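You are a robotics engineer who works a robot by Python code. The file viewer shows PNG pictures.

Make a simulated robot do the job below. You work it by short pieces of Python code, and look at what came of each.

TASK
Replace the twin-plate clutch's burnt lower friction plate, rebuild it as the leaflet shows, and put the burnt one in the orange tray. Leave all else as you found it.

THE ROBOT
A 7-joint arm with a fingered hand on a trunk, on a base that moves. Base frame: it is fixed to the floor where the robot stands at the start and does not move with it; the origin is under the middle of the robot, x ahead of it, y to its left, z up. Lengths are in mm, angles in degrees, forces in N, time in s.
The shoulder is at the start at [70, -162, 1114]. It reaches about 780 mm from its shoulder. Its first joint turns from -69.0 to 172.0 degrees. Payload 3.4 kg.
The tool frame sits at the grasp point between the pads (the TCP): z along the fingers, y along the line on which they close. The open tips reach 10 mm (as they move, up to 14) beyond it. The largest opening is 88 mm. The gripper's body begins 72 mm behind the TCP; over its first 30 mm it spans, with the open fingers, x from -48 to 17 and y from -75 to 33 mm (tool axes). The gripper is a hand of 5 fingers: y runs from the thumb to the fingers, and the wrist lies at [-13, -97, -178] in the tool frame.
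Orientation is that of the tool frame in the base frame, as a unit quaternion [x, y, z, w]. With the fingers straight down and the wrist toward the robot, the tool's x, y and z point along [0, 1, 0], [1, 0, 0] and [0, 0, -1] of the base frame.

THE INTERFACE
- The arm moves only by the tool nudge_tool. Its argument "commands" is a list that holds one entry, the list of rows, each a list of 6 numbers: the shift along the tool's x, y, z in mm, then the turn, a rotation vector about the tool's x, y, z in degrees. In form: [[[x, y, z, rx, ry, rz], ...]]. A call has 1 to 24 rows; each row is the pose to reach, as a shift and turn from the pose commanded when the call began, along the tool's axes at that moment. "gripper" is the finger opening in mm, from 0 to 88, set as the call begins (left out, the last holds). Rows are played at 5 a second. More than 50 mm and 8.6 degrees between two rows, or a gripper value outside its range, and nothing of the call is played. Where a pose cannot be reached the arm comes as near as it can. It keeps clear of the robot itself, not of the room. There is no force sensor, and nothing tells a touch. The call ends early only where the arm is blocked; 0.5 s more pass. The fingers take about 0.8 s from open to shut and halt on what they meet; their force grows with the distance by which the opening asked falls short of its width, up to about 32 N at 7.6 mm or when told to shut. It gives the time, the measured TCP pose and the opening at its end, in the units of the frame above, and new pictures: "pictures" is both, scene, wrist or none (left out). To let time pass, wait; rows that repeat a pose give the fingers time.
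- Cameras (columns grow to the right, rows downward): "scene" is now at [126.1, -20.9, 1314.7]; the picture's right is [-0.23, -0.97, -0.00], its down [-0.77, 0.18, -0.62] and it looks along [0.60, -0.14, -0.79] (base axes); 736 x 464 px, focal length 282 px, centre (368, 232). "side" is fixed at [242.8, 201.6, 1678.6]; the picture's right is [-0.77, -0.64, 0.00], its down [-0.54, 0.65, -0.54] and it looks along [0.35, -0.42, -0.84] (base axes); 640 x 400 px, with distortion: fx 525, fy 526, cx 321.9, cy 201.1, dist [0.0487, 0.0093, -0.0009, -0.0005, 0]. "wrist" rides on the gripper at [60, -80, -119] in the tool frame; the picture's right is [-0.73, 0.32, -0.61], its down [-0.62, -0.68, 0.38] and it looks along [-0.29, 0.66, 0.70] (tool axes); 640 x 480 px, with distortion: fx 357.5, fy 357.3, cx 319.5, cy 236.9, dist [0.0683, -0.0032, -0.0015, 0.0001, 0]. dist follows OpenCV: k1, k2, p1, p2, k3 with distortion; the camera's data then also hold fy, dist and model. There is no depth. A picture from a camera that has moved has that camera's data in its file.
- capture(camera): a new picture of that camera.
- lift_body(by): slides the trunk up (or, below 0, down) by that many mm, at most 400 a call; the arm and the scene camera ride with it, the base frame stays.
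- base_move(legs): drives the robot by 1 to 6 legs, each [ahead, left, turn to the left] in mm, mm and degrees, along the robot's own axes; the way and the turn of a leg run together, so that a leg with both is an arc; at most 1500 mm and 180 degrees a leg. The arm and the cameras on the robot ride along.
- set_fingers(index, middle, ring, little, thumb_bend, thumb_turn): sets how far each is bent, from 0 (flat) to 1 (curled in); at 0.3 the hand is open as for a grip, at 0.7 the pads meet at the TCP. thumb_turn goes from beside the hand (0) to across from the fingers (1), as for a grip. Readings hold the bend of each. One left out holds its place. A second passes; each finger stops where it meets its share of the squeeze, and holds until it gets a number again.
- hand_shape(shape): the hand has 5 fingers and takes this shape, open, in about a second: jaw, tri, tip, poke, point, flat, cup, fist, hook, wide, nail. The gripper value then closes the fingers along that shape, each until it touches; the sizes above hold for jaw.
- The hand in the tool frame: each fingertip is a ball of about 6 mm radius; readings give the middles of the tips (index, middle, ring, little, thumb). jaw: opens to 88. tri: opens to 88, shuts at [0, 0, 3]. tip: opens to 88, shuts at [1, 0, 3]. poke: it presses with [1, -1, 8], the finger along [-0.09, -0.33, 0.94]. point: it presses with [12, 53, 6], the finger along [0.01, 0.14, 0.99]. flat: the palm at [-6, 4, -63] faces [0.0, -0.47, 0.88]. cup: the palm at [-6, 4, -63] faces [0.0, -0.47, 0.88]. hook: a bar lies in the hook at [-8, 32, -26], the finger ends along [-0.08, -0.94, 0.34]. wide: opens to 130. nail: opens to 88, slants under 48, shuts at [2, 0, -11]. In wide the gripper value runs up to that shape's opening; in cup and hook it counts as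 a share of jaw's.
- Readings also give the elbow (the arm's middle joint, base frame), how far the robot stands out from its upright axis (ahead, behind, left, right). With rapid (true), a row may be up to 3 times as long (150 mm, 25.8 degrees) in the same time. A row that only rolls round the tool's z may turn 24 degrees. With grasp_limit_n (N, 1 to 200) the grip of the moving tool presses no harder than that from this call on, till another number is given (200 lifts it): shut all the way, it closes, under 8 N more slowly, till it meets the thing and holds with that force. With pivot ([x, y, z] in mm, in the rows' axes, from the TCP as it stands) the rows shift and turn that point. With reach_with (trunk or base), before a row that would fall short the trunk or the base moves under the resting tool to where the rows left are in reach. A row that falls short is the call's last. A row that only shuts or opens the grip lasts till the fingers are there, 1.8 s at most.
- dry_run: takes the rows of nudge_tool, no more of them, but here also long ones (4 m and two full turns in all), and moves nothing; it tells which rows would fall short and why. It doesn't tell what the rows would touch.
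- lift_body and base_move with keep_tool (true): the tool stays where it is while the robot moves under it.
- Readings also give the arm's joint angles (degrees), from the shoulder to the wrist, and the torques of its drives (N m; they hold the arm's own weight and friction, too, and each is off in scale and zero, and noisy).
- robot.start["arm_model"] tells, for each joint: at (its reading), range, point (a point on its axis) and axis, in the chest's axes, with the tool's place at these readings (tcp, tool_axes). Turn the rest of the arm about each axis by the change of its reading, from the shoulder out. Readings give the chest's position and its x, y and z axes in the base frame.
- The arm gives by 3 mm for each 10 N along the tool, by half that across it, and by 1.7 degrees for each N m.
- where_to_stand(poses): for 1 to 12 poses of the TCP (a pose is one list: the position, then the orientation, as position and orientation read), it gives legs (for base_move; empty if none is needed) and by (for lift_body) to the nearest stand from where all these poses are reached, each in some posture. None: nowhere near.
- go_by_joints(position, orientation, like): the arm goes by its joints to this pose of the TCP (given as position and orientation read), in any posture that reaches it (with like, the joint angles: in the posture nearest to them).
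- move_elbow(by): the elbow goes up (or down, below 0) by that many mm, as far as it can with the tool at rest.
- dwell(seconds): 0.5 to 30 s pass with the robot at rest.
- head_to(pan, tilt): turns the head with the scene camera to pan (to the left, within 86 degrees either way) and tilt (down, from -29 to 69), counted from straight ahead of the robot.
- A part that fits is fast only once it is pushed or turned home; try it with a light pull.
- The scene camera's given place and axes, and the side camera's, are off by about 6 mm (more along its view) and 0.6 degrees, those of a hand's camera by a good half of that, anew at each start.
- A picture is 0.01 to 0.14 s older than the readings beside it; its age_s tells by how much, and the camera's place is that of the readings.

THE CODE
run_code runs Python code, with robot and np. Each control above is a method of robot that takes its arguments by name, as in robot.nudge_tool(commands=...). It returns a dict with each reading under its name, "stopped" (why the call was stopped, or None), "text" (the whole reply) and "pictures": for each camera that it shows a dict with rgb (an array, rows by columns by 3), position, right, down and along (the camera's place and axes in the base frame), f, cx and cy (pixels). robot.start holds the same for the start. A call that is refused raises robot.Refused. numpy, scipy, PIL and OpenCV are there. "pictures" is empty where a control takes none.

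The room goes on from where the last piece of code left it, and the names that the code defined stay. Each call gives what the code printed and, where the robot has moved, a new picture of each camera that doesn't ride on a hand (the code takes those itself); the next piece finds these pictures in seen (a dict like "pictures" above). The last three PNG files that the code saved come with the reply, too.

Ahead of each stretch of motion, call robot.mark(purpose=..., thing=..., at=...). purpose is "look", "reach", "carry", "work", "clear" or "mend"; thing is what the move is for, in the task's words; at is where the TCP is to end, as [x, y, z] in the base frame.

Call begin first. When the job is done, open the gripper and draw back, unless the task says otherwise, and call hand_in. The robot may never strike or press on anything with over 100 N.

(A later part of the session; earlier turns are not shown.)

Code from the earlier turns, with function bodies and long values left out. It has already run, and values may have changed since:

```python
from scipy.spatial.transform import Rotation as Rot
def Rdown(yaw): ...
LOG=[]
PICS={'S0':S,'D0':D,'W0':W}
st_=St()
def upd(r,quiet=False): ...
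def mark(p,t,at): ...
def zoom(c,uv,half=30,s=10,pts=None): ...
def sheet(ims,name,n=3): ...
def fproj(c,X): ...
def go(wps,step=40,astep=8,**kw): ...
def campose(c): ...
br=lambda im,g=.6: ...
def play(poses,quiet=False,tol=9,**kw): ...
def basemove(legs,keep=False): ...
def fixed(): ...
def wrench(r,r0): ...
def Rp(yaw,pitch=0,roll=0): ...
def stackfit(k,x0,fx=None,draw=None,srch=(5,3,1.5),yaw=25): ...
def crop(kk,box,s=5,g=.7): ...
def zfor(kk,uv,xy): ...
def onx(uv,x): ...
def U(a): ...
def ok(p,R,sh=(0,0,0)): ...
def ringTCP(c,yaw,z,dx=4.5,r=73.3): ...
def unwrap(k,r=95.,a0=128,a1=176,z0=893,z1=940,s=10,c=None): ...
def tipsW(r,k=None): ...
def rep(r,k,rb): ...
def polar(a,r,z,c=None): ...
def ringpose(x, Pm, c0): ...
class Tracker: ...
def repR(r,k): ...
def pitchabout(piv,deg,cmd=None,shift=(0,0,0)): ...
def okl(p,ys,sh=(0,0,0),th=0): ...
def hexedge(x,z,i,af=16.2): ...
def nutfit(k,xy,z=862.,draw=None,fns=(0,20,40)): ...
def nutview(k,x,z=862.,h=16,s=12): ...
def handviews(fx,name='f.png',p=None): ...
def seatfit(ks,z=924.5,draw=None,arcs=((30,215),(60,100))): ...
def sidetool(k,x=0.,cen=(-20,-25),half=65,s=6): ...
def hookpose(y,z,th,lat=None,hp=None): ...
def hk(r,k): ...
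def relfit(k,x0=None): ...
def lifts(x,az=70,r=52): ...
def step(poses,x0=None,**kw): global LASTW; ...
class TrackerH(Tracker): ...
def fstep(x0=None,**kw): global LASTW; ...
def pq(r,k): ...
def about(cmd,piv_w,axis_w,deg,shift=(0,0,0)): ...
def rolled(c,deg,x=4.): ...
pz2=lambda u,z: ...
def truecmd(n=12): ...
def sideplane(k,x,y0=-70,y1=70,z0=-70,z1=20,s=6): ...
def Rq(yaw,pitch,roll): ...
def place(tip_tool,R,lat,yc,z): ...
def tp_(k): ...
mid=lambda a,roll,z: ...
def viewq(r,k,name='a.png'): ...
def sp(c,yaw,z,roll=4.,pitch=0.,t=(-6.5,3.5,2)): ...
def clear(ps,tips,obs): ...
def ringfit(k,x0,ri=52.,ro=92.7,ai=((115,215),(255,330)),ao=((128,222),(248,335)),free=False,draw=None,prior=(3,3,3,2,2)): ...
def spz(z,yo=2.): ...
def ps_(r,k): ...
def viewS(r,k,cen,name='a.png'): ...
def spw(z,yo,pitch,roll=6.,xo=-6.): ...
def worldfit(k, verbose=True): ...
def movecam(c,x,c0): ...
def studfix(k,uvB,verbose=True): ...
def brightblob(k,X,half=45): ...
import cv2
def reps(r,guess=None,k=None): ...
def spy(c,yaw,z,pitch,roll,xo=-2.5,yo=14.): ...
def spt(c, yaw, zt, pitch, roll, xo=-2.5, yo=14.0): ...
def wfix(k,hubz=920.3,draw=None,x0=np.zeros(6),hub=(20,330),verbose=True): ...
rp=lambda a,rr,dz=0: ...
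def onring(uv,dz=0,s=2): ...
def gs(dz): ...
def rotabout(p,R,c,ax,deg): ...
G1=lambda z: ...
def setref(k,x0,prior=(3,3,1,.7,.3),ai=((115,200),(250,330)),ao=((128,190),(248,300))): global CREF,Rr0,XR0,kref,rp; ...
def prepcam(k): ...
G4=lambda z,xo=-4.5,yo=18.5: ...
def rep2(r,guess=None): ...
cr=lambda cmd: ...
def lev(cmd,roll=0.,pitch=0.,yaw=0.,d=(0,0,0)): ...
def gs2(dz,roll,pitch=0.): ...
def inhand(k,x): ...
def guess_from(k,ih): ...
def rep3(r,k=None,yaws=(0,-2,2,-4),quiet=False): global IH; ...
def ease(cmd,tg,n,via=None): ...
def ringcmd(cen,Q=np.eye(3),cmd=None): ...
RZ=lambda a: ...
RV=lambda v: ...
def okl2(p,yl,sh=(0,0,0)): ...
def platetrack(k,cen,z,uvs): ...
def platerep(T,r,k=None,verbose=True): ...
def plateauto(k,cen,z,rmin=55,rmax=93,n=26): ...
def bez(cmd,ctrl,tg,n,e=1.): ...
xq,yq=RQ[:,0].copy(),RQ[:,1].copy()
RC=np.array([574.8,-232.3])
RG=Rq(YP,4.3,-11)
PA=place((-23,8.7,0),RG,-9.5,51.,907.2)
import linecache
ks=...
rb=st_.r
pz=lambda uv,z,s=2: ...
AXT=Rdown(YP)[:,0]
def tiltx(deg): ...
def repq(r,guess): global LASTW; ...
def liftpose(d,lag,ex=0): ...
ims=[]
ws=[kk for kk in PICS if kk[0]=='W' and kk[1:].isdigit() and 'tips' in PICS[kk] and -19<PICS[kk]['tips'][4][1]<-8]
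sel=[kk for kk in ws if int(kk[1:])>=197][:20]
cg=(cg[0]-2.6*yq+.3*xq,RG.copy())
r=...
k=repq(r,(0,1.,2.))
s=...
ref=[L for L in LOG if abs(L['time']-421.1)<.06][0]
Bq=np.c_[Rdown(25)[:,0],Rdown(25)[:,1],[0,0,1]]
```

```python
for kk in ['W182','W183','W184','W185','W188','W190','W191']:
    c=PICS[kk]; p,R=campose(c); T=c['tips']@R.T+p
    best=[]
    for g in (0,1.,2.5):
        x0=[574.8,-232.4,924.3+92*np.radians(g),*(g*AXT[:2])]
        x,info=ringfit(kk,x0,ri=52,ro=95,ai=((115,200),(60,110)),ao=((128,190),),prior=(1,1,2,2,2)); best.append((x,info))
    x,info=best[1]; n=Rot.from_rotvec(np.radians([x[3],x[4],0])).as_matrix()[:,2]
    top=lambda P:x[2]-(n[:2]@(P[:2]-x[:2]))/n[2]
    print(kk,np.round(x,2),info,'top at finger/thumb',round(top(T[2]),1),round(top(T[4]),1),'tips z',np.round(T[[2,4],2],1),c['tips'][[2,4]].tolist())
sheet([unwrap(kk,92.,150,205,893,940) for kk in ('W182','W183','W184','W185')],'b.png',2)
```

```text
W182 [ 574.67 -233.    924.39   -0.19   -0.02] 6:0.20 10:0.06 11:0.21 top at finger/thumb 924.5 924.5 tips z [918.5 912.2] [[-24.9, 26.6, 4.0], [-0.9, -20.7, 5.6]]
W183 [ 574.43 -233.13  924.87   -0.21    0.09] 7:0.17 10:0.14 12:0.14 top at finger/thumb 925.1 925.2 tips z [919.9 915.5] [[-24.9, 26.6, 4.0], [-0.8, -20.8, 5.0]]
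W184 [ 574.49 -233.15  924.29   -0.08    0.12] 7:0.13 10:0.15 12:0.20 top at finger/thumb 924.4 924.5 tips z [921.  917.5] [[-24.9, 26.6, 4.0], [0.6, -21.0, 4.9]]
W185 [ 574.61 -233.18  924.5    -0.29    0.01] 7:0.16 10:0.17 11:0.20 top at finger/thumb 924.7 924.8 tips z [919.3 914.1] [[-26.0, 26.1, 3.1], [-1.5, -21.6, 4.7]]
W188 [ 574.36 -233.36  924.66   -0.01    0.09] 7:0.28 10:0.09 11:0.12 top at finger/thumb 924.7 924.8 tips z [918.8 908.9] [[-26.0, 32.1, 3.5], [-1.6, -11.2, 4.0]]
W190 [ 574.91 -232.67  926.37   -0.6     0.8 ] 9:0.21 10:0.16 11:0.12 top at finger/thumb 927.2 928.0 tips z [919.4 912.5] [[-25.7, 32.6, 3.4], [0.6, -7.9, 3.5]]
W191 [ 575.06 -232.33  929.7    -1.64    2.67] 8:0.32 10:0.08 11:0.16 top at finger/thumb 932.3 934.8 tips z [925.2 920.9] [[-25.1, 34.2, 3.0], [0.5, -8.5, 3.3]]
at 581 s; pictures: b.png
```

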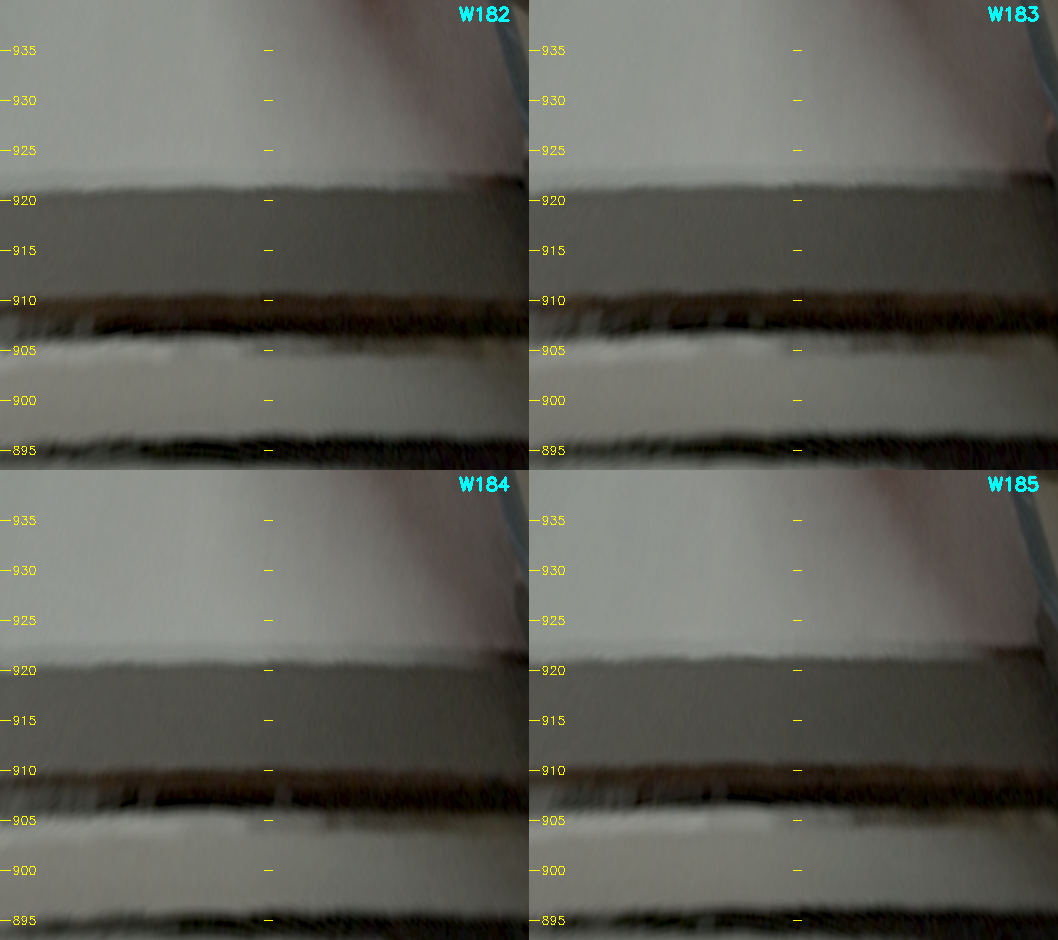

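```python
print('jaw test'); ref=LOG[161]
for i in range(159,174):
    L=LOG[i]; print(L['time'],L['shape'],L['position'],np.round(wrench(L,ref)[0][:3],1),L['finger_gap'],tipsW(L)[[0,1,2,4],2])
print('first pinch'); ref=LOG[132]
for i in range(130,142):
    L=LOG[i]; print(L['time'],L['shape'],L['position'],np.round(wrench(L,ref)[0][:3],1),np.round(wrench(L,ref)[0][3:]/5,2),L['finger_gap'],tipsW(L)[[0,1,4],2])
print('326-345')
idx=[i for i,L in enumerate(LOG) if 326<L['time']<350]; ref=[L for L in LOG if abs(L['time']-338.8)<.06][0]
for i in idx:
    L=LOG[i]; T=tipsW(L)
    print(L['time'],L['shape'],np.round(wrench(L,ref)[0][:3],1),'rho',np.round(np.linalg.norm(T[:,:2]-RC,axis=1),1)[[0,1,2,4]],'z',T[[0,1,2,4],2])
print(sorted(set(L['shape'] for L in LOG)))
```

```text
jaw test
276.3 tri [501.3, -221.2, 976.2] [-1.4 -2.2 -0.8] 60.2 [ 974.7  975.9 1021.6  971.5]
277.2 jaw [500.8, -221.0, 976.1] [ 0.2 -0.3 -0.5] 85.0 [977.4 976.8 977.4 971.6]
278.8 jaw [502.2, -220.9, 921.1] [0. 0. 0.] 65.8 [919.9 921.1 924.  915.1]
281.0 jaw [502.6, -220.8, 920.8] [-1.7 -1.7  1.5] 33.7 [919.3 919.5 923.1 915.7]
281.7 jaw [502.4, -221.0, 920.9] [-0.9 -3.3  6.3] 33.5 [919.2 919.5 923.1 916. ]
282.5 jaw [503.2, -221.8, 923.1] [-0.2 -4.1 10.6] 32.1 [921.4 920.3 925.2 918.1]
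283.1 jaw [503.3, -220.2, 926.9] [ 0.5 -2.4  9. ] 32.0 [925.2 924.1 929.  921.9]
284.6 jaw [503.3, -220.2, 926.8] [-0.7 -1.9  8.5] 32.0 [925.1 924.  928.9 921.8]
286.1 jaw [503.4, -220.0, 926.8] [-1.  -2.9  8.2] 31.9 [923.3 924.6 929.  921.8]
287.0 jaw [503.4, -220.5, 926.7] [-0.4 -0.8  8.6] 29.6 [923.8 924.3 927.8 921.7]
288.1 jaw [502.8, -221.0, 929.2] [-2.4 -2.4  9.1] 29.2 [928.1 928.3 932.1 922.6]
288.8 jaw [501.8, -221.2, 923.5] [-2.  -0.2  2.1] 28.0 [922.9 923.9 927.3 916.7]
290.1 jaw [501.7, -221.1, 925.5] [-2.4 -3.2 -0.1] 59.9 [926.1 926.9 930.6 918.6]
292.8 jaw [451.0, -129.5, 1001.3] [ 3.4 -0.2 -1.1] 59.5 [ 998.8  997.5 1001.2  999.6]
294.4 jaw [499.4, -31.4, 1000.7] [ 3.3 -3.9 -0.6] 59.5 [ 998.2  996.9 1000.6  999. ]
first pinch
245.8 tri [617.6, -172.4, 1011.4] [ 3.  -0.4  1.2] [-0.    0.14  0.1 ] 63.4 [1007.3 1008.8 1007.7]
246.8 tri [615.4, -172.7, 953.4] [1.6 0.5 0.4] [-0.02  0.07  0.03] 63.4 [949.3 950.8 949.8]
247.9 tri [618.0, -171.3, 924.4] [0. 0. 0.] [0. 0. 0.] 63.4 [920.3 921.6 920.9]
249.3 tri [617.9, -171.2, 924.4] [-0.2 -1.1  1.9] [-0.01  0.05  0.02] 27.5 [920.6 921.  921.4]
250.4 tri [617.7, -171.9, 929.0] [-3.  -4.2 10.1] [ 0.11 -0.04  0.02] 31.0 [924.1 924.6 926.1]
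251.4 tri [618.0, -172.3, 938.4] [1.6 0.  0.9] [-0.02  0.09  0.04] 26.7 [932.8 933.2 936. ]
252.9 tri [617.7, -172.2, 938.2] [ 0.4 -1.   1.1] [0.01 0.04 0.03] 28.5 [932.6 933.  935.8]
254.5 tri [574.1, -231.2, 950.7] [ 2.   2.9 -3.4] [-0.12  0.   -0.05] 59.7 [947.  946.8 947.2]
255.3 tri [573.7, -233.5, 932.9] [-0.9  2.3 -3.9] [-0.07 -0.14 -0.08] 59.7 [929.  928.8 929.6]
256.6 tri [574.7, -230.7, 922.9] [-2.6 -0.9 -6. ] [-0.02 -0.14 -0.06] 59.5 [919.1 920.5 919.5]
257.4 tri [574.3, -231.2, 923.1] [ 1.2  2.1 -9. ] [-0.09 -0.09 -0.05] 50.1 [919.6 920.1 919.8]
258.3 tri [573.6, -231.7, 921.9] [ 2.4  3.3 -7.7] [-0.11 -0.07 -0.07] 28.0 [919.2 919.7 920.1]
326-345
326.3 fingers [-2.   2.8  0.8] rho [105.2 106.1 107.   39.1] z [919.1 919.3 970.3 944.3]
327.0 fingers [ 0.4  3.  -0.6] rho [104.4 105.3 106.6  38.5] z [911.9 912.3 963.4 937.9]
328.3 fingers [-1.4 -4.6  0.8] rho [98.4 98.8 98.9 32.2] z [912.3 911.7 964.4 938.7]
329.9 fingers [-2.1 -6.8  4.2] rho [98.7 99.  93.4 30.8] z [921.6 922.8 972.6 938.8]
330.9 fingers [-0.   3.5 -0.2] rho [101.2 101.8  88.2  26.9] z [919.8 921.6 973.  939.5]
331.8 fingers [-1.8  2.2  0. ] rho [101.9 101.2  87.7  25.6] z [911.7 913.6 964.7 930.6]
333.1 fingers [ -4.5 -11.8   6.4] rho [96.3 95.8 94.6 31.5] z [913.4 916.9 964.2 929.7]
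334.8 fingers [ -4.4 -15.4   8.8] rho [97.3 97.  90.4 32.2] z [916.  918.4 966.4 925.5]
335.5 fingers [ -5.  -10.6   7.6] rho [96.5 96.3 92.  31.8] z [920.2 921.7 968.3 927.7]
336.9 fingers [-0.1  3.3 -0.2] rho [102.5 102.3  87.   27. ] z [920.1 921.3 970.7 930.1]
337.7 fingers [ 1.1  4.5 -1.2] rho [102.2 102.5  91.1  28.8] z [908.5 909.8 960.6 924.9]
338.8 fingers [0. 0. 0.] rho [97.2 97.7 85.8 24.8] z [910.4 910.2 961.9 926.1]
339.9 fingers [ 0.5 -6.2 -3.4] rho [97.8 98.9 91.4 29.9] z [911.9 911.4 964.8 928.4]
341.1 fingers [-0.4 -8.9  3.2] rho [95.4 95.6 87.1 25.7] z [912.3 911.6 967.  930.9]
342.3 fingers [-3.6 -8.8  8.6] rho [97.2 96.1 85.6 25.2] z [917.  914.6 971.3 935.1]
343.3 fingers [ 0.5 -1.   2. ] rho [98.4 99.4 94.4 32.6] z [919.6 919.2 972.  935.9]
344.5 fingers [-0.1  4.4 -0.3] rho [108.1 110.   92.1  32.7] z [919.7 920.3 972.3 934.3]
348.1 fingers [ 8.9 10.2 -3.4] rho [53.8 44.3 19.3 59.3] z [1005.1 1005.2 1054.9 1012.2]
349.0 tip [ 6.8  8.2 -3.9] rho [70.9 33.2 19.6 57.1] z [1006.7 1048.  1055.1 1006.7]
['fingers', 'jaw', 'tip', 'tri']
at 581 s; pictures: none, as the robot has not moved
```

```python
mark('mend','intermediate ring',PA)
r=go([(PA+[0,0,20]-2*yq,RG)],step=12,quiet=True)
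r=upd(robot.set_fingers(ring=.66,thumb_bend=.30,thumb_turn=1.),True); print(r['fingertips'],r['bend'])
r=go([(PA+[0,0,12],RG)],step=8,quiet=True); print(r['fingertips'],r['bend']); rb=r
k=repq(r,(0,)); fx=viewq(r,k)
```

```text
[[10.5, 80.2, -20.9], [-7.2, -3.3, -40.0], [-22.9, 10.7, -0.3], [-30.4, -6.8, -52.6], [-0.3, -49.4, 1.4]] [0.01, 0.93, 0.66, 0.96, 0.3, 0.97]
[[10.5, 80.2, -20.9], [-7.2, -3.3, -40.0], [-22.9, 10.7, -0.3], [-30.4, -6.8, -52.6], [-0.3, -49.4, 1.4]] [0.01, 0.93, 0.66, 0.96, 0.3, 0.97]
W286 lag [-0.1 -0.1 -0.9] F [0. 0. 0.] | i,m,r,t lat [27.1 13.8 -9.3 12.8] yc [-21.5  60.   49.  109.3] z [928.4 957.1 920.1 918.9] bend [0.01, 0.93, 0.66, 0.96, 0.3, 0.97] t 583.9
   ring [ 0.36 -0.54 -0.37  0.3   0.24  0.19] 0.051 0.092 lift: pinch -0.3 nut -0.2 far -0.5 | ringf,thumb on ring z [920.5 919. ] rho [ 49.8 110.2] [[-22.9, 10.7, -0.3], [-0.3, -49.4, 1.4]]
at 584 s; pictures: scene, side, a.png
```

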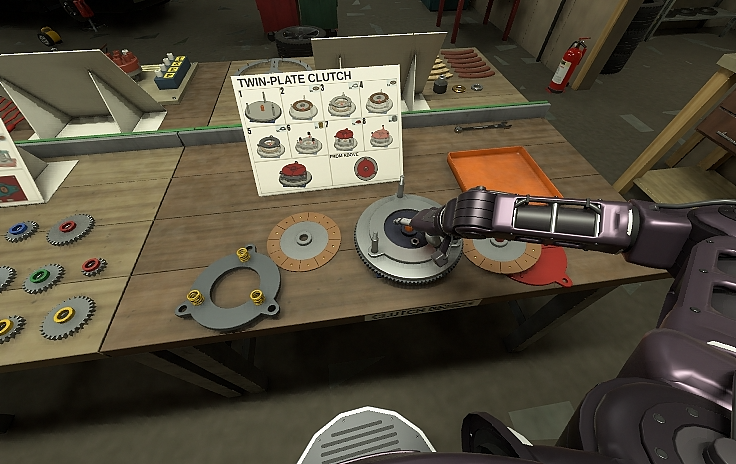

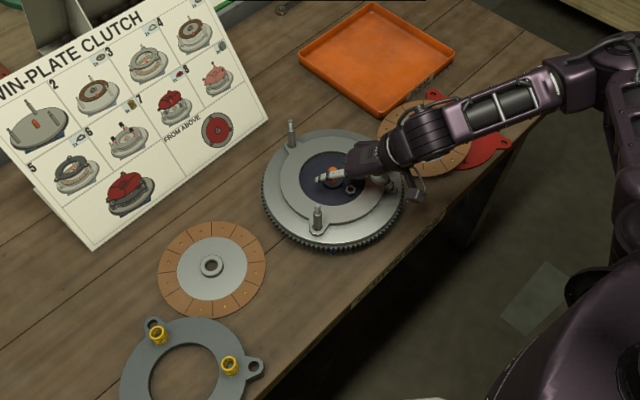

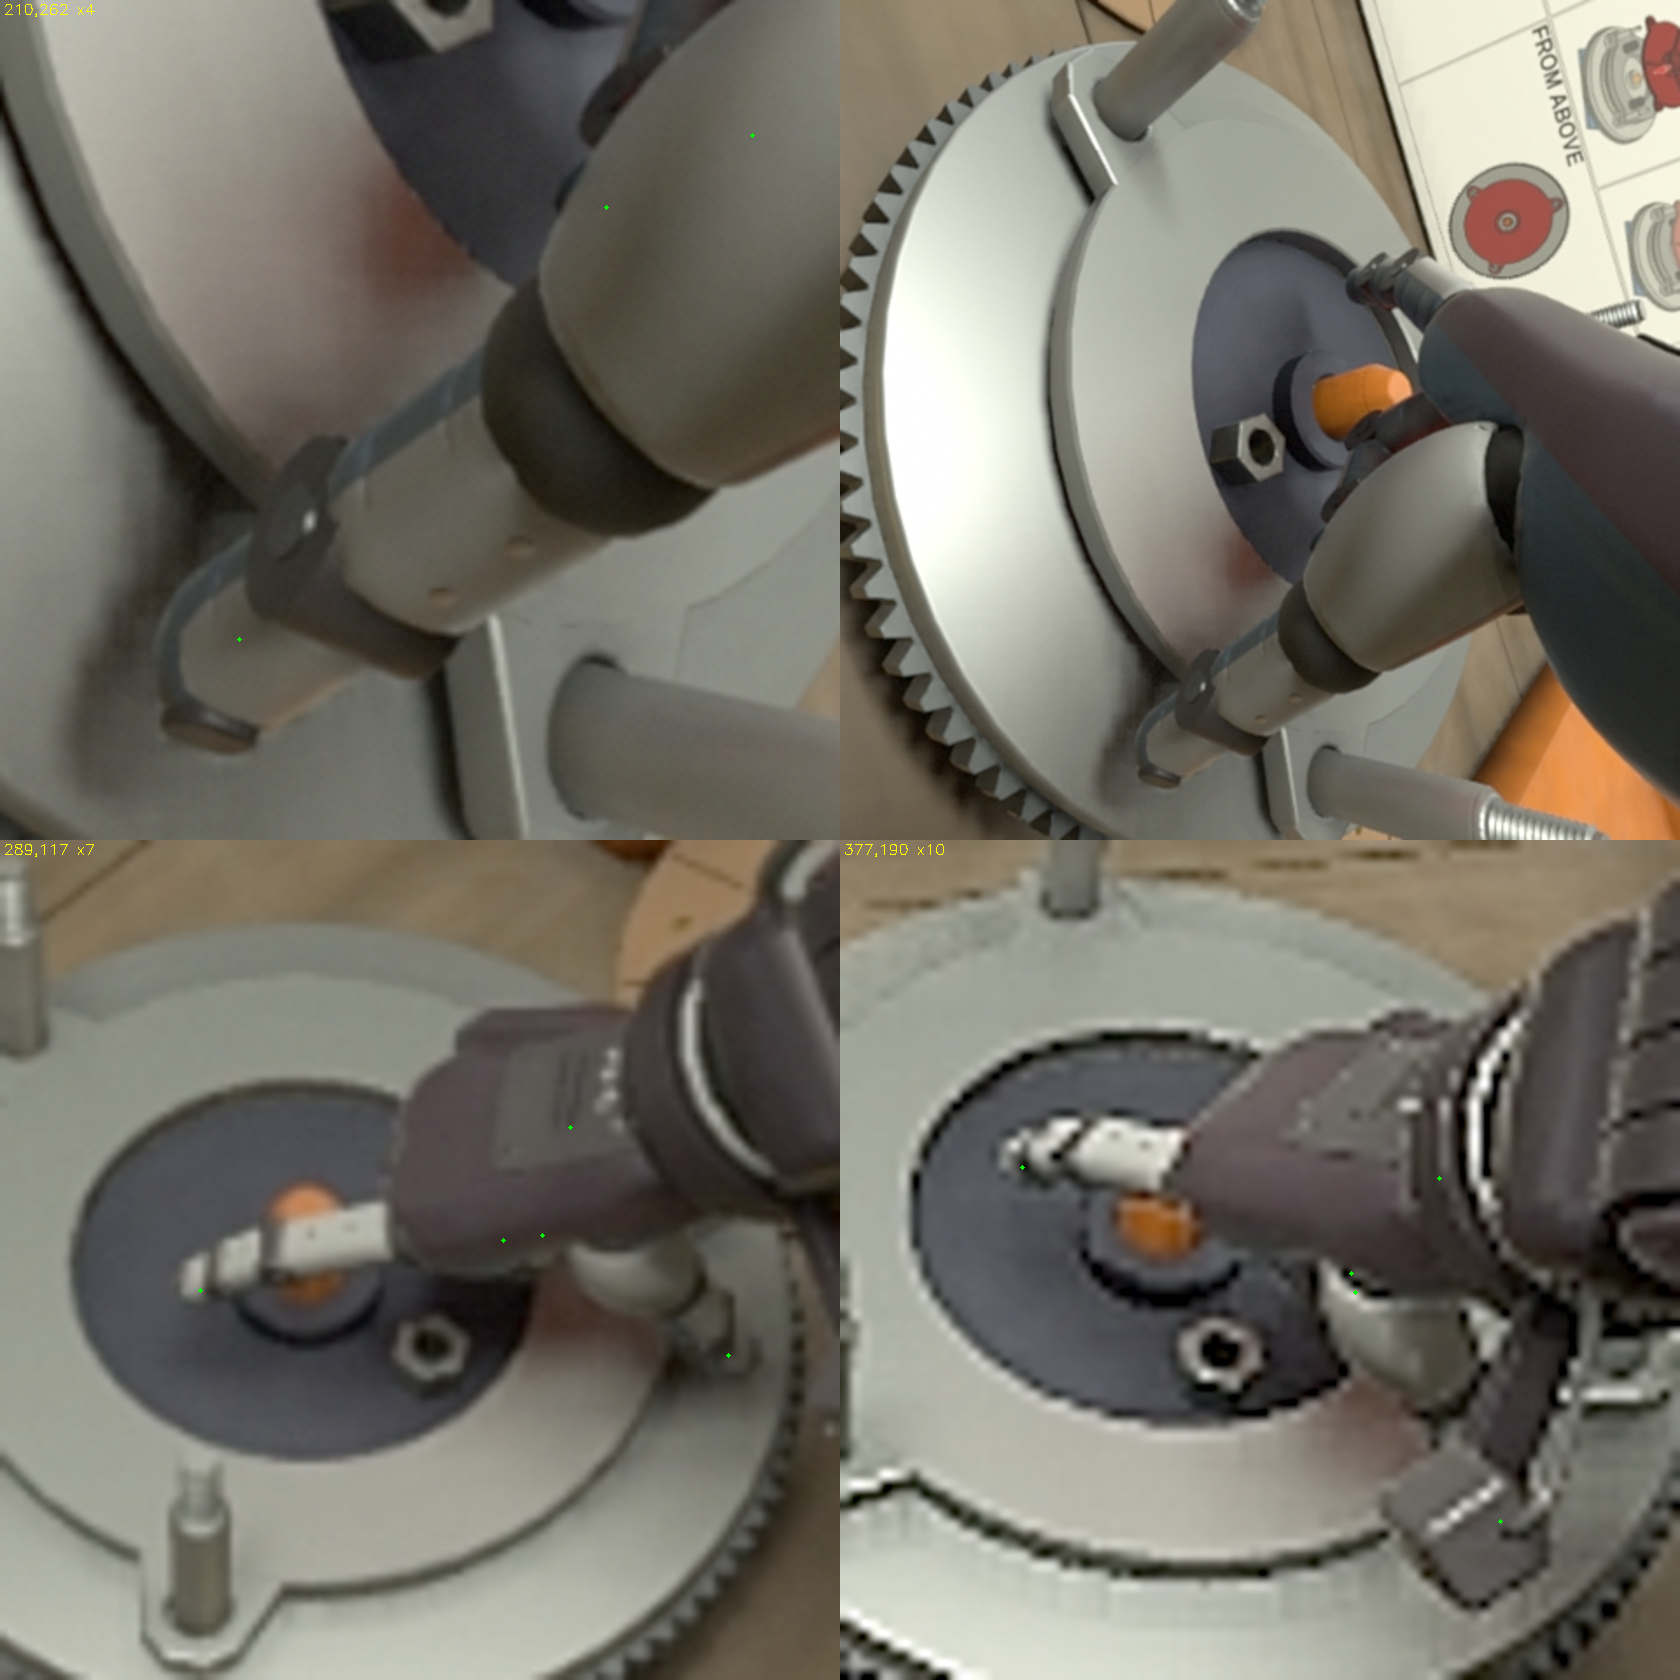

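```python
p0=PA+[0,0,-1.6]-1.8*yq-.8*xq
r=play([(PA+[0,0,5]-1*yq,RG),(p0,RG),(p0-5*yq+[0,0,-.4],RG),(p0-10*yq+[0,0,.4],RG),(p0-15*yq+[0,0,1.5],RG),(p0-19*yq+[0,0,2.2],RG)],quiet=True,tol=14)
k=repq(r,(0,))
r=go([(p0-19.5*yq+[0,0,2.3],RG)],quiet=True,tol=14,grasp_limit_n=22)
r=upd(robot.set_fingers(thumb_bend=.80),True); k=repq(r,(0,)); print(r['fingertips'])
fx=viewq(r,k)
```

```text
W287 lag [-4.9 -3.9 -0.7] F [ -1.9 -12.9   2.3] | i,m,r,t lat [ 28.5  13.8 -10.8  12.4] yc [ -6.5  75.   56.  124. ] z [917.5 945.6 906.4 907.1] bend [0.01, 0.93, 0.58, 0.96, 0.3, 0.97] t 585.5
   ring [-0.5  -1.29  0.28 -0.07  0.01 -0.16] 0.044 0.086 lift: pinch 0.3 nut 0.3 far 0.2 | ringf,thumb on ring z [906.1 906.7] rho [ 55.8 123.7] [[-24.5, 18.3, 1.7], [-0.3, -49.4, 1.4]]
W288 lag [ 1.6 -0.7 -1.2] F [-2.  -2.4  0.6] | i,m,r,t lat [ 28.8  14.2 -10.6  13.1] yc [ 1.2 82.7 55.6 96.3] z [918.  946.1 905.5 903.3] bend [0.01, 0.93, 0.51, 0.96, 0.64, 1.0] t 587.5
   ring [-0.6  -1.42  0.54 -0.14 -0.03 -0.33] 0.058 0.095 lift: pinch 0.6 nut 0.5 far 0.5 | ringf,thumb on ring z [904.9 902.7] rho [55.3 96.1] [[-24.5, 26.4, 2.7], [0.3, -13.8, 3.1]]
[[10.5, 80.2, -20.9], [-7.2, -3.3, -40.0], [-24.5, 26.4, 2.7], [-30.4, -6.8, -52.6], [0.3, -13.8, 3.1]]
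at 588 s; pictures: scene, side, a.png
```

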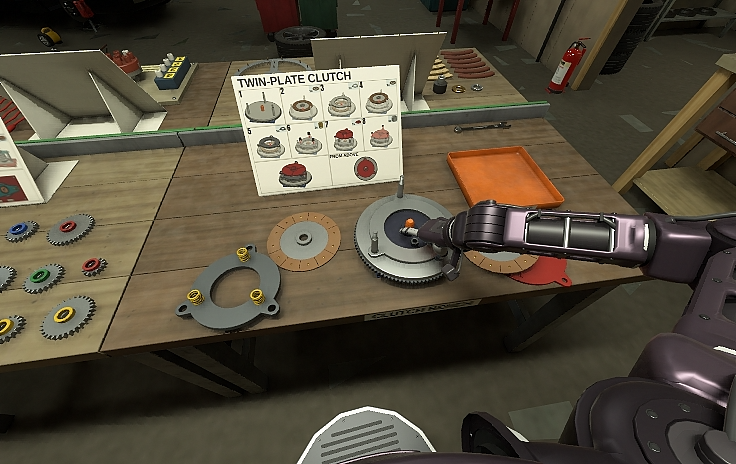

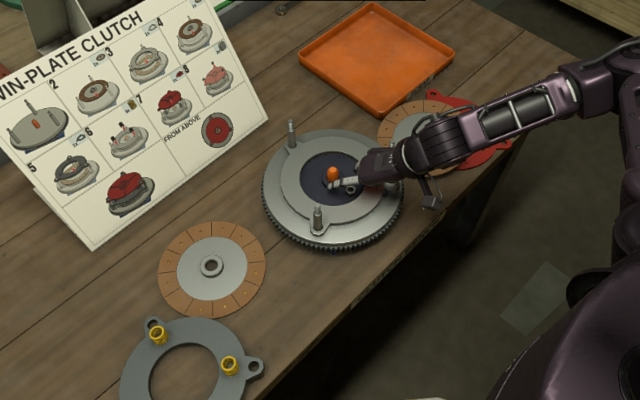

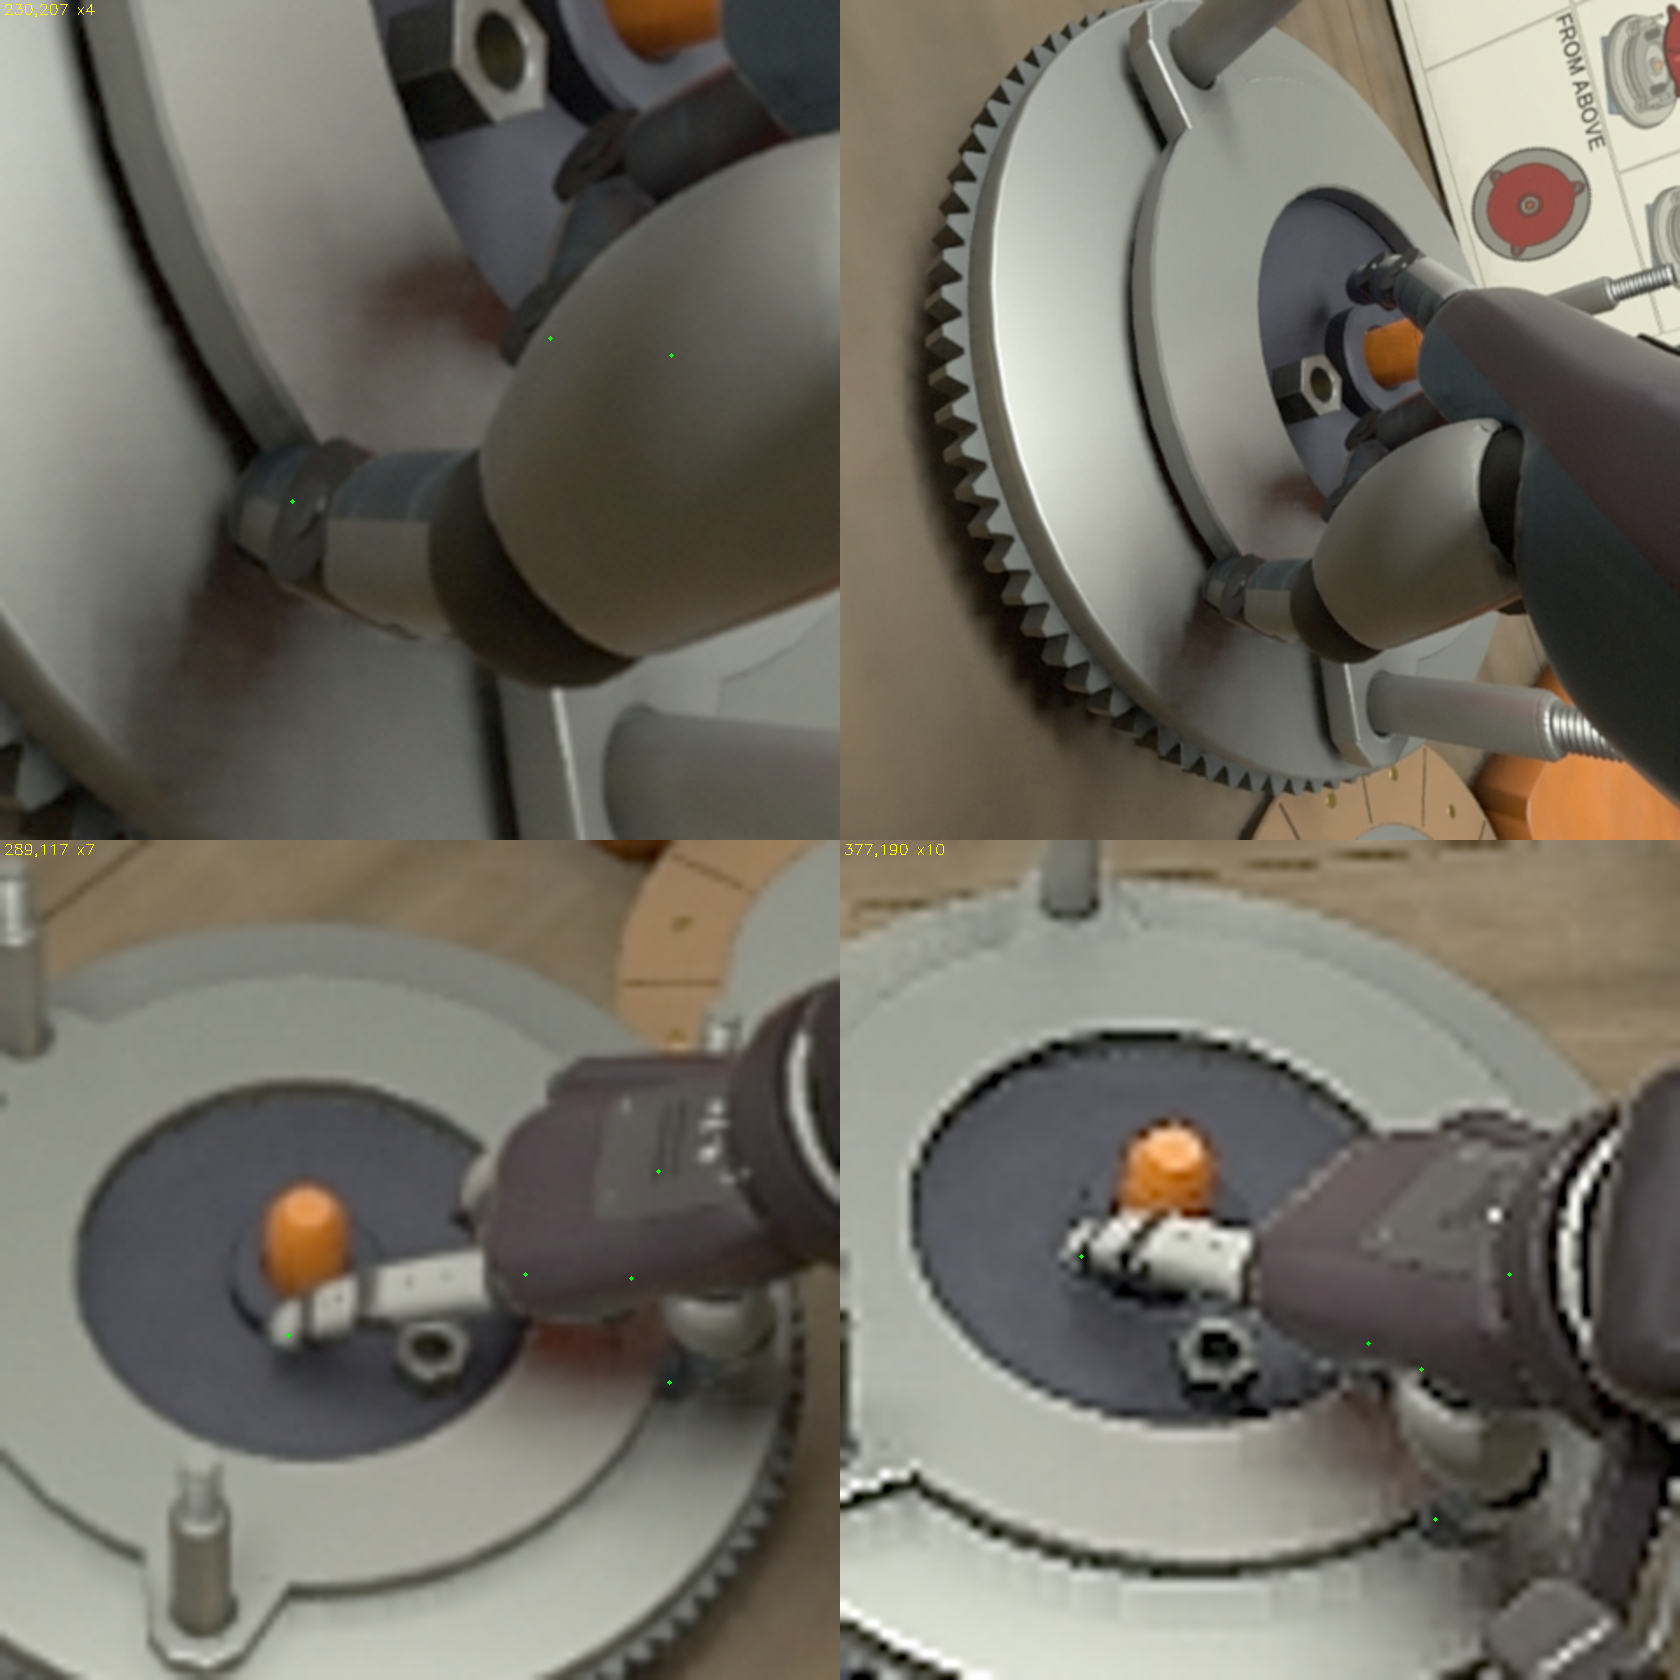

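```python
cg=(st_.cmd[0]+.8*xq+.4*yq,RG.copy())
mark('work','intermediate ring',liftpose(5.5,4)[0])
r=play([liftpose(0,1.3),liftpose(0,2.6),liftpose(.1,3.6),liftpose(.4,4.),liftpose(.8,4.),liftpose(.8,4.)],quiet=True,tol=16); k=repq(r,(0,.7,1.4))
fx=viewq(r,k)
```

```text
W289 lag [1.2 0.  2.8] F [-1.5  0.   4.9] | i,m,r,t lat [ 28.7  14.  -10.7  16.3] yc [ 0.5 81.5 55.2 96.2] z [918.8 948.5 907.2 905.6] bend [0.01, 0.93, 0.51, 0.96, 0.41, 1.0] t 589.2
   ring [ 0.34 -1.03  0.3  -0.07  0.01 -0.36] 0.042 0.09 lift: pinch 0.3 nut 0.3 far 0.2 | ringf,thumb on ring z [906.9 905.3] rho [55.8 97.6] [[-24.5, 26.4, 2.7], [3.4, -14.0, 2.9]]
at 589 s; pictures: scene, side, a.png
```

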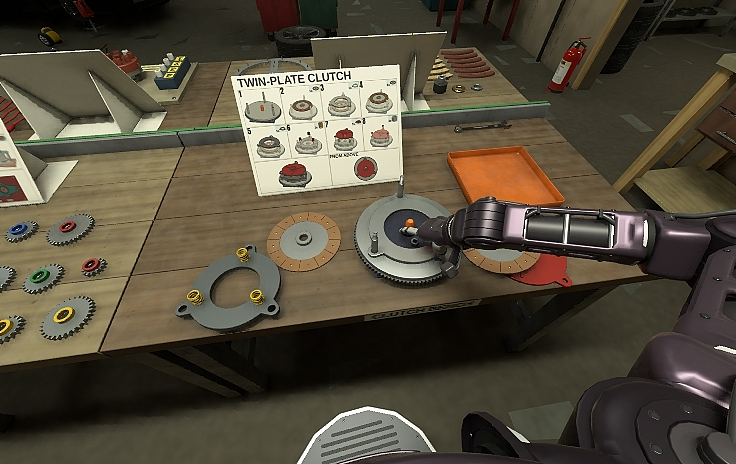

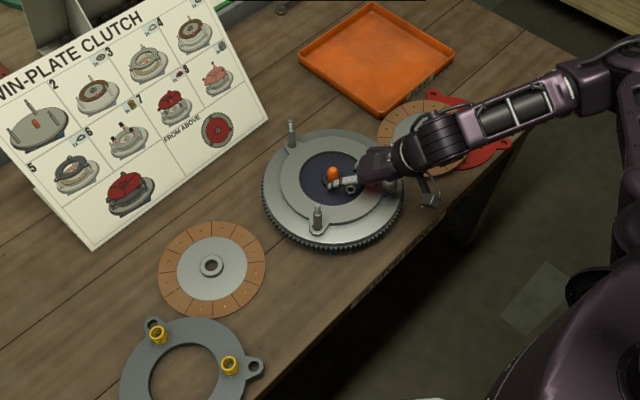

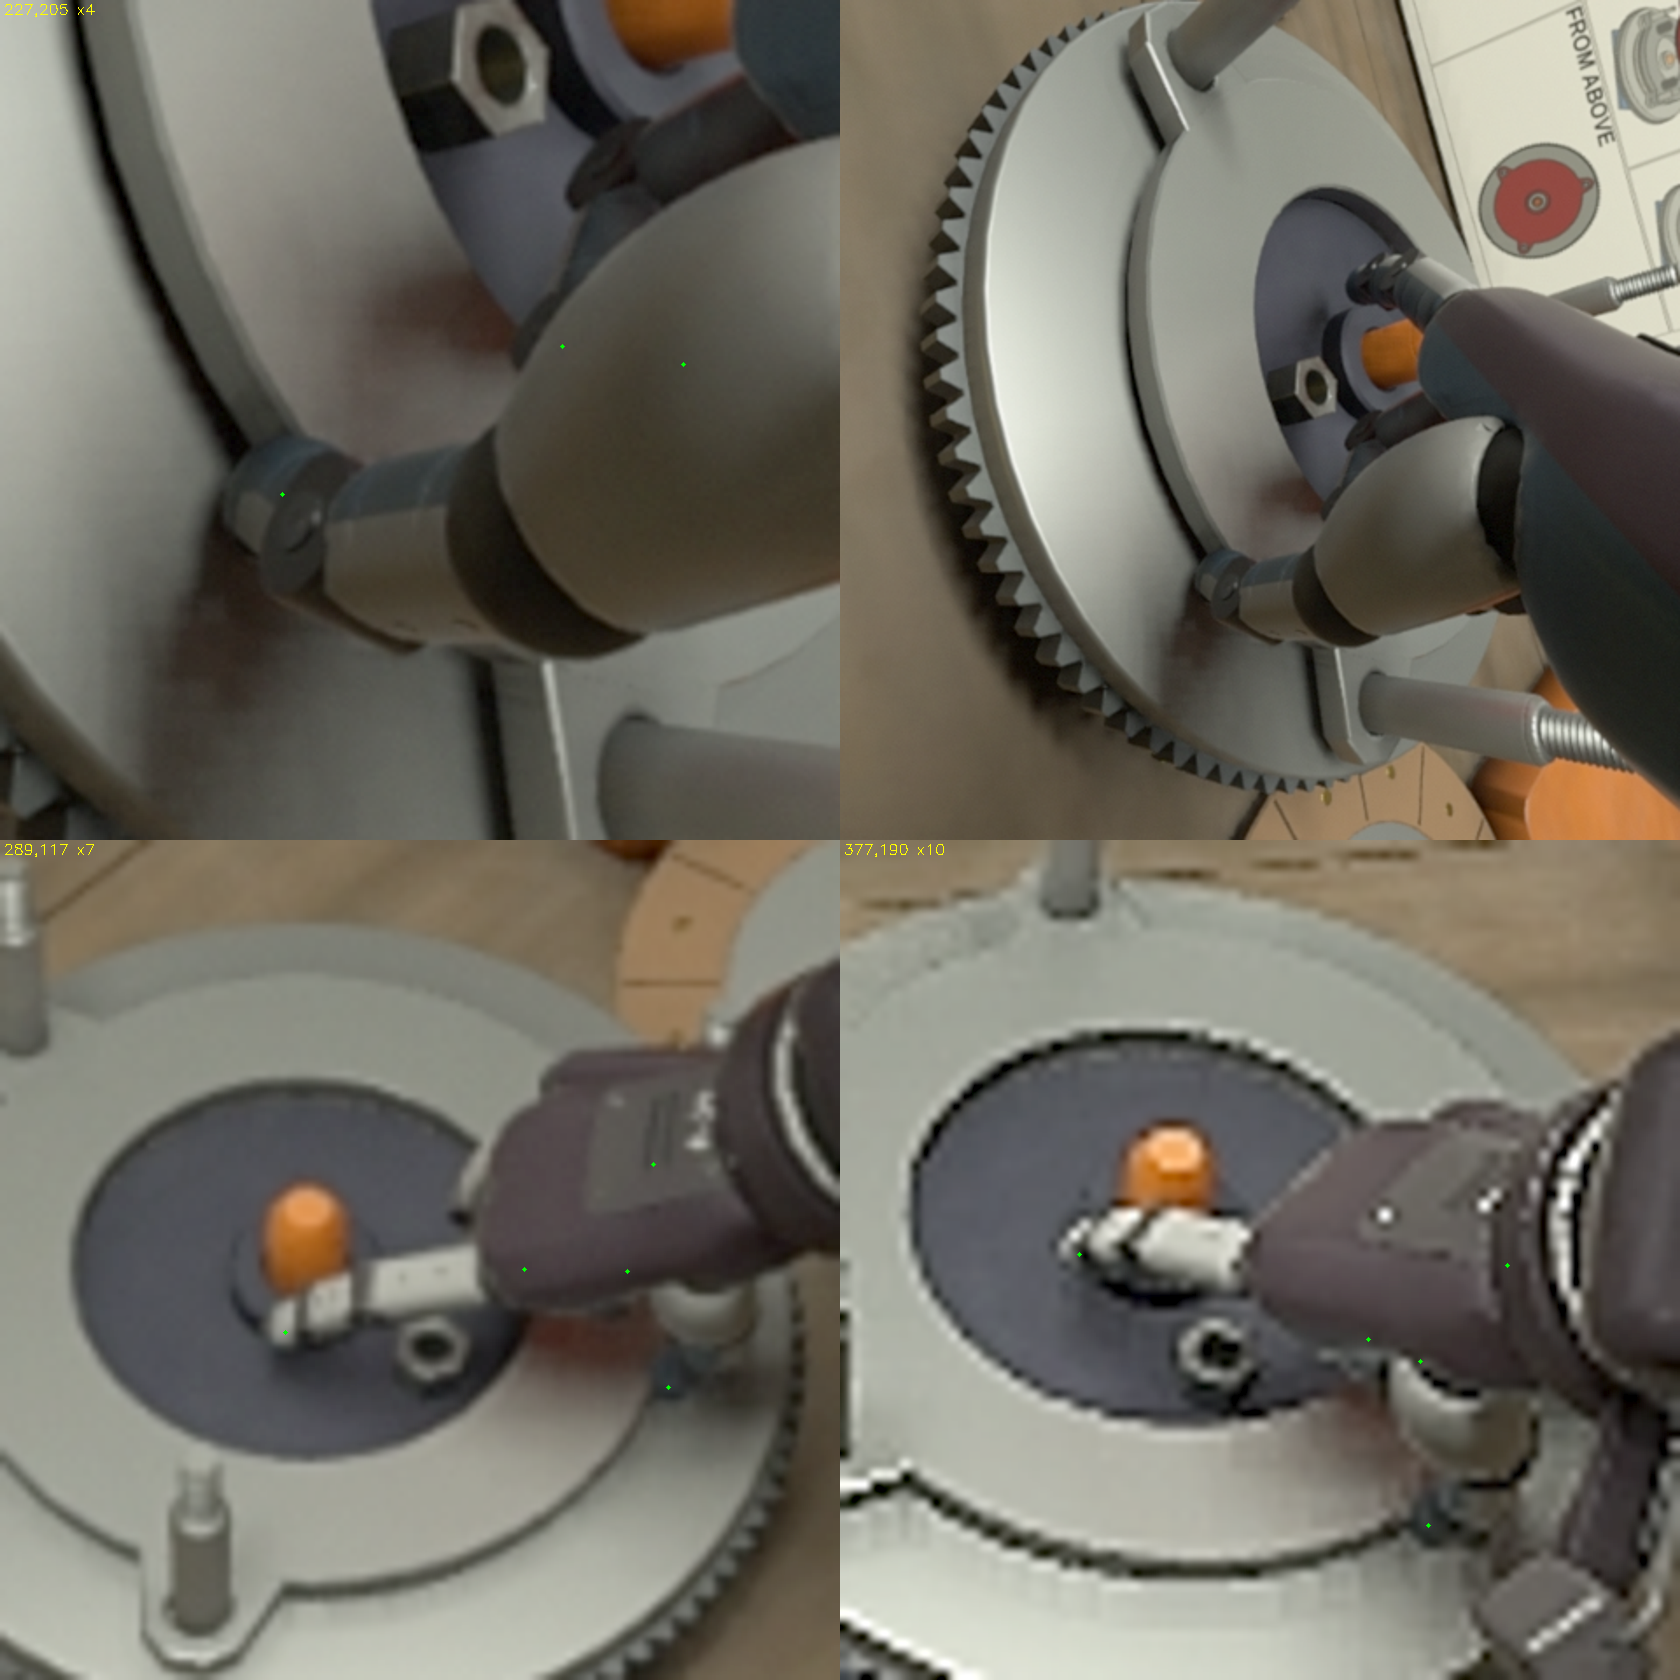

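```python
r=play([liftpose(1.1,4.,-.3),liftpose(1.4,4.,-.6),liftpose(1.4,4.,-.6)],quiet=True,tol=16); k=repq(r,(0,.7,1.4))
sheet([unwrap(kk,94.,150,205,890,920) for kk in ('W286','W288','W289',k)],'b.png',2)
```

```text
W290 lag [1.6 0.2 3.1] F [-1.2  0.7  6.1] | i,m,r,t lat [ 28.9  14.  -10.6  16.1] yc [ 0.8 81.7 55.6 96.3] z [919.8 949.8 908.3 906.6] bend [0.01, 0.93, 0.5, 0.96, 0.66, 1.0] t 590.0
   ring [ 0.6  -0.97  0.24 -0.25 -0.15 -0.5 ] 0.043 0.087 lift: pinch 0.2 nut 0.1 far 0.3 | ringf,thumb on ring z [908.  906.5] rho [56.4 97.9] [[-24.5, 26.4, 2.7], [3.3, -13.7, 3.2]]
at 590 s; pictures: scene, side, b.png
```

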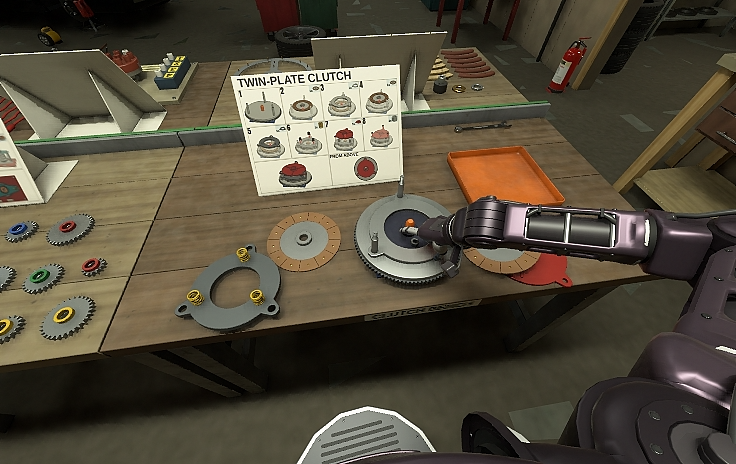

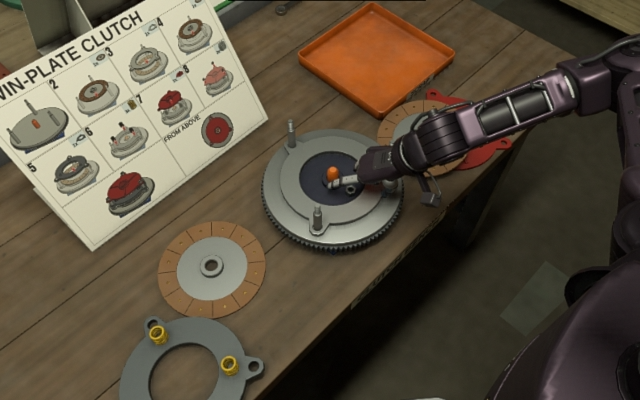

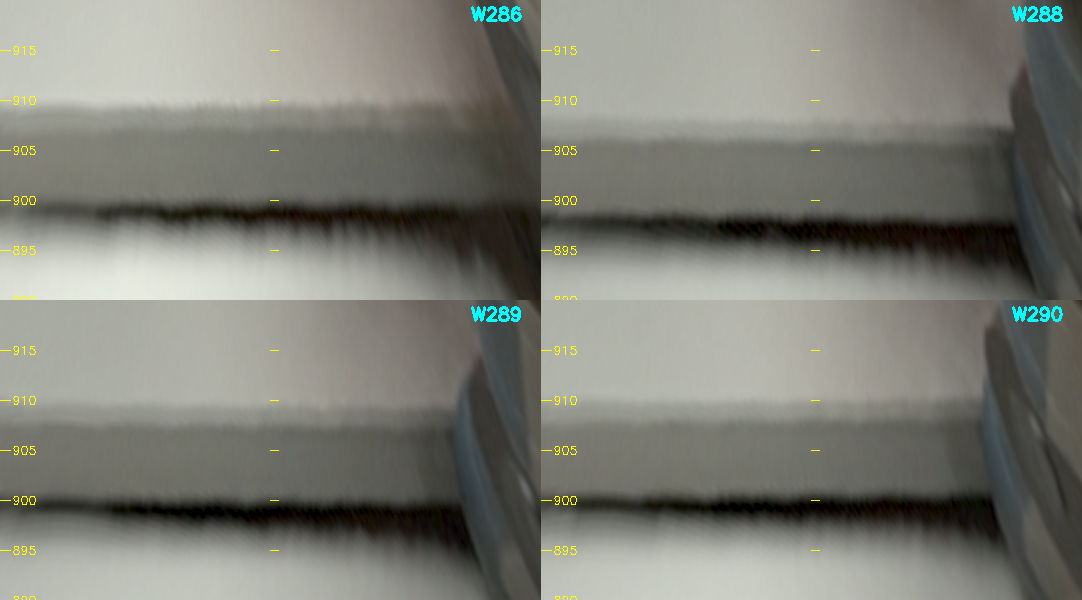

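```python
mark('mend','intermediate ring',cg[0])
cg=(cg[0]+3.5*yq,RG.copy())
r=play([liftpose(.5,1.,-.5),liftpose(0,-2.,-1.),liftpose(0,-4.,-1.5),liftpose(0,-4.,-1.5)],quiet=True,tol=16); k=repq(r,(0,))
r=play([liftpose(0,-3.5,-1.5)],quiet=True,tol=16,grasp_limit_n=200)
r=upd(robot.set_fingers(thumb_bend=.86),True); k=repq(r,(0,))
fx=viewq(r,k)
```

```text
W291 lag [ 3.3 -0.5 -5.9] F [-2.2  3.7 -7.6] | i,m,r,t lat [29.9 15.5 -9.2 17.2] yc [-0.8 81.3 55.5 95.7] z [920.1 946.1 907.1 902.3] bend [0.01, 0.93, 0.52, 0.96, 0.64, 1.0] t 591.1
   ring [ 0.29 -1.19  0.57 -0.22 -0.1  -0.6 ] 0.062 0.1 lift: pinch 0.6 nut 0.5 far 0.6 | ringf,thumb on ring z [906.5 901.8] rho [55.8 97.2] [[-24.6, 24.2, 1.8], [3.0, -15.5, 3.3]]
W292 lag [ 2.3 -1.7 -5.4] F [-3.4  1.2 -7.2] | i,m,r,t lat [30.3 16.1 -8.9 16.1] yc [-2.3 80.  55.4 94.8] z [920.1 946.2 906.3 902.4] bend [0.01, 0.93, 0.53, 0.96, 0.69, 1.0] t 592.4
   ring [ 0.42 -1.13  0.41 -0.15 -0.08 -0.47] 0.058 0.097 lift: pinch 0.4 nut 0.4 far 0.4 | ringf,thumb on ring z [905.9 902. ] rho [55.8 96.2] [[-24.7, 23.1, 2.7], [1.2, -16.0, 3.7]]
at 592 s; pictures: scene, side, a.png
```

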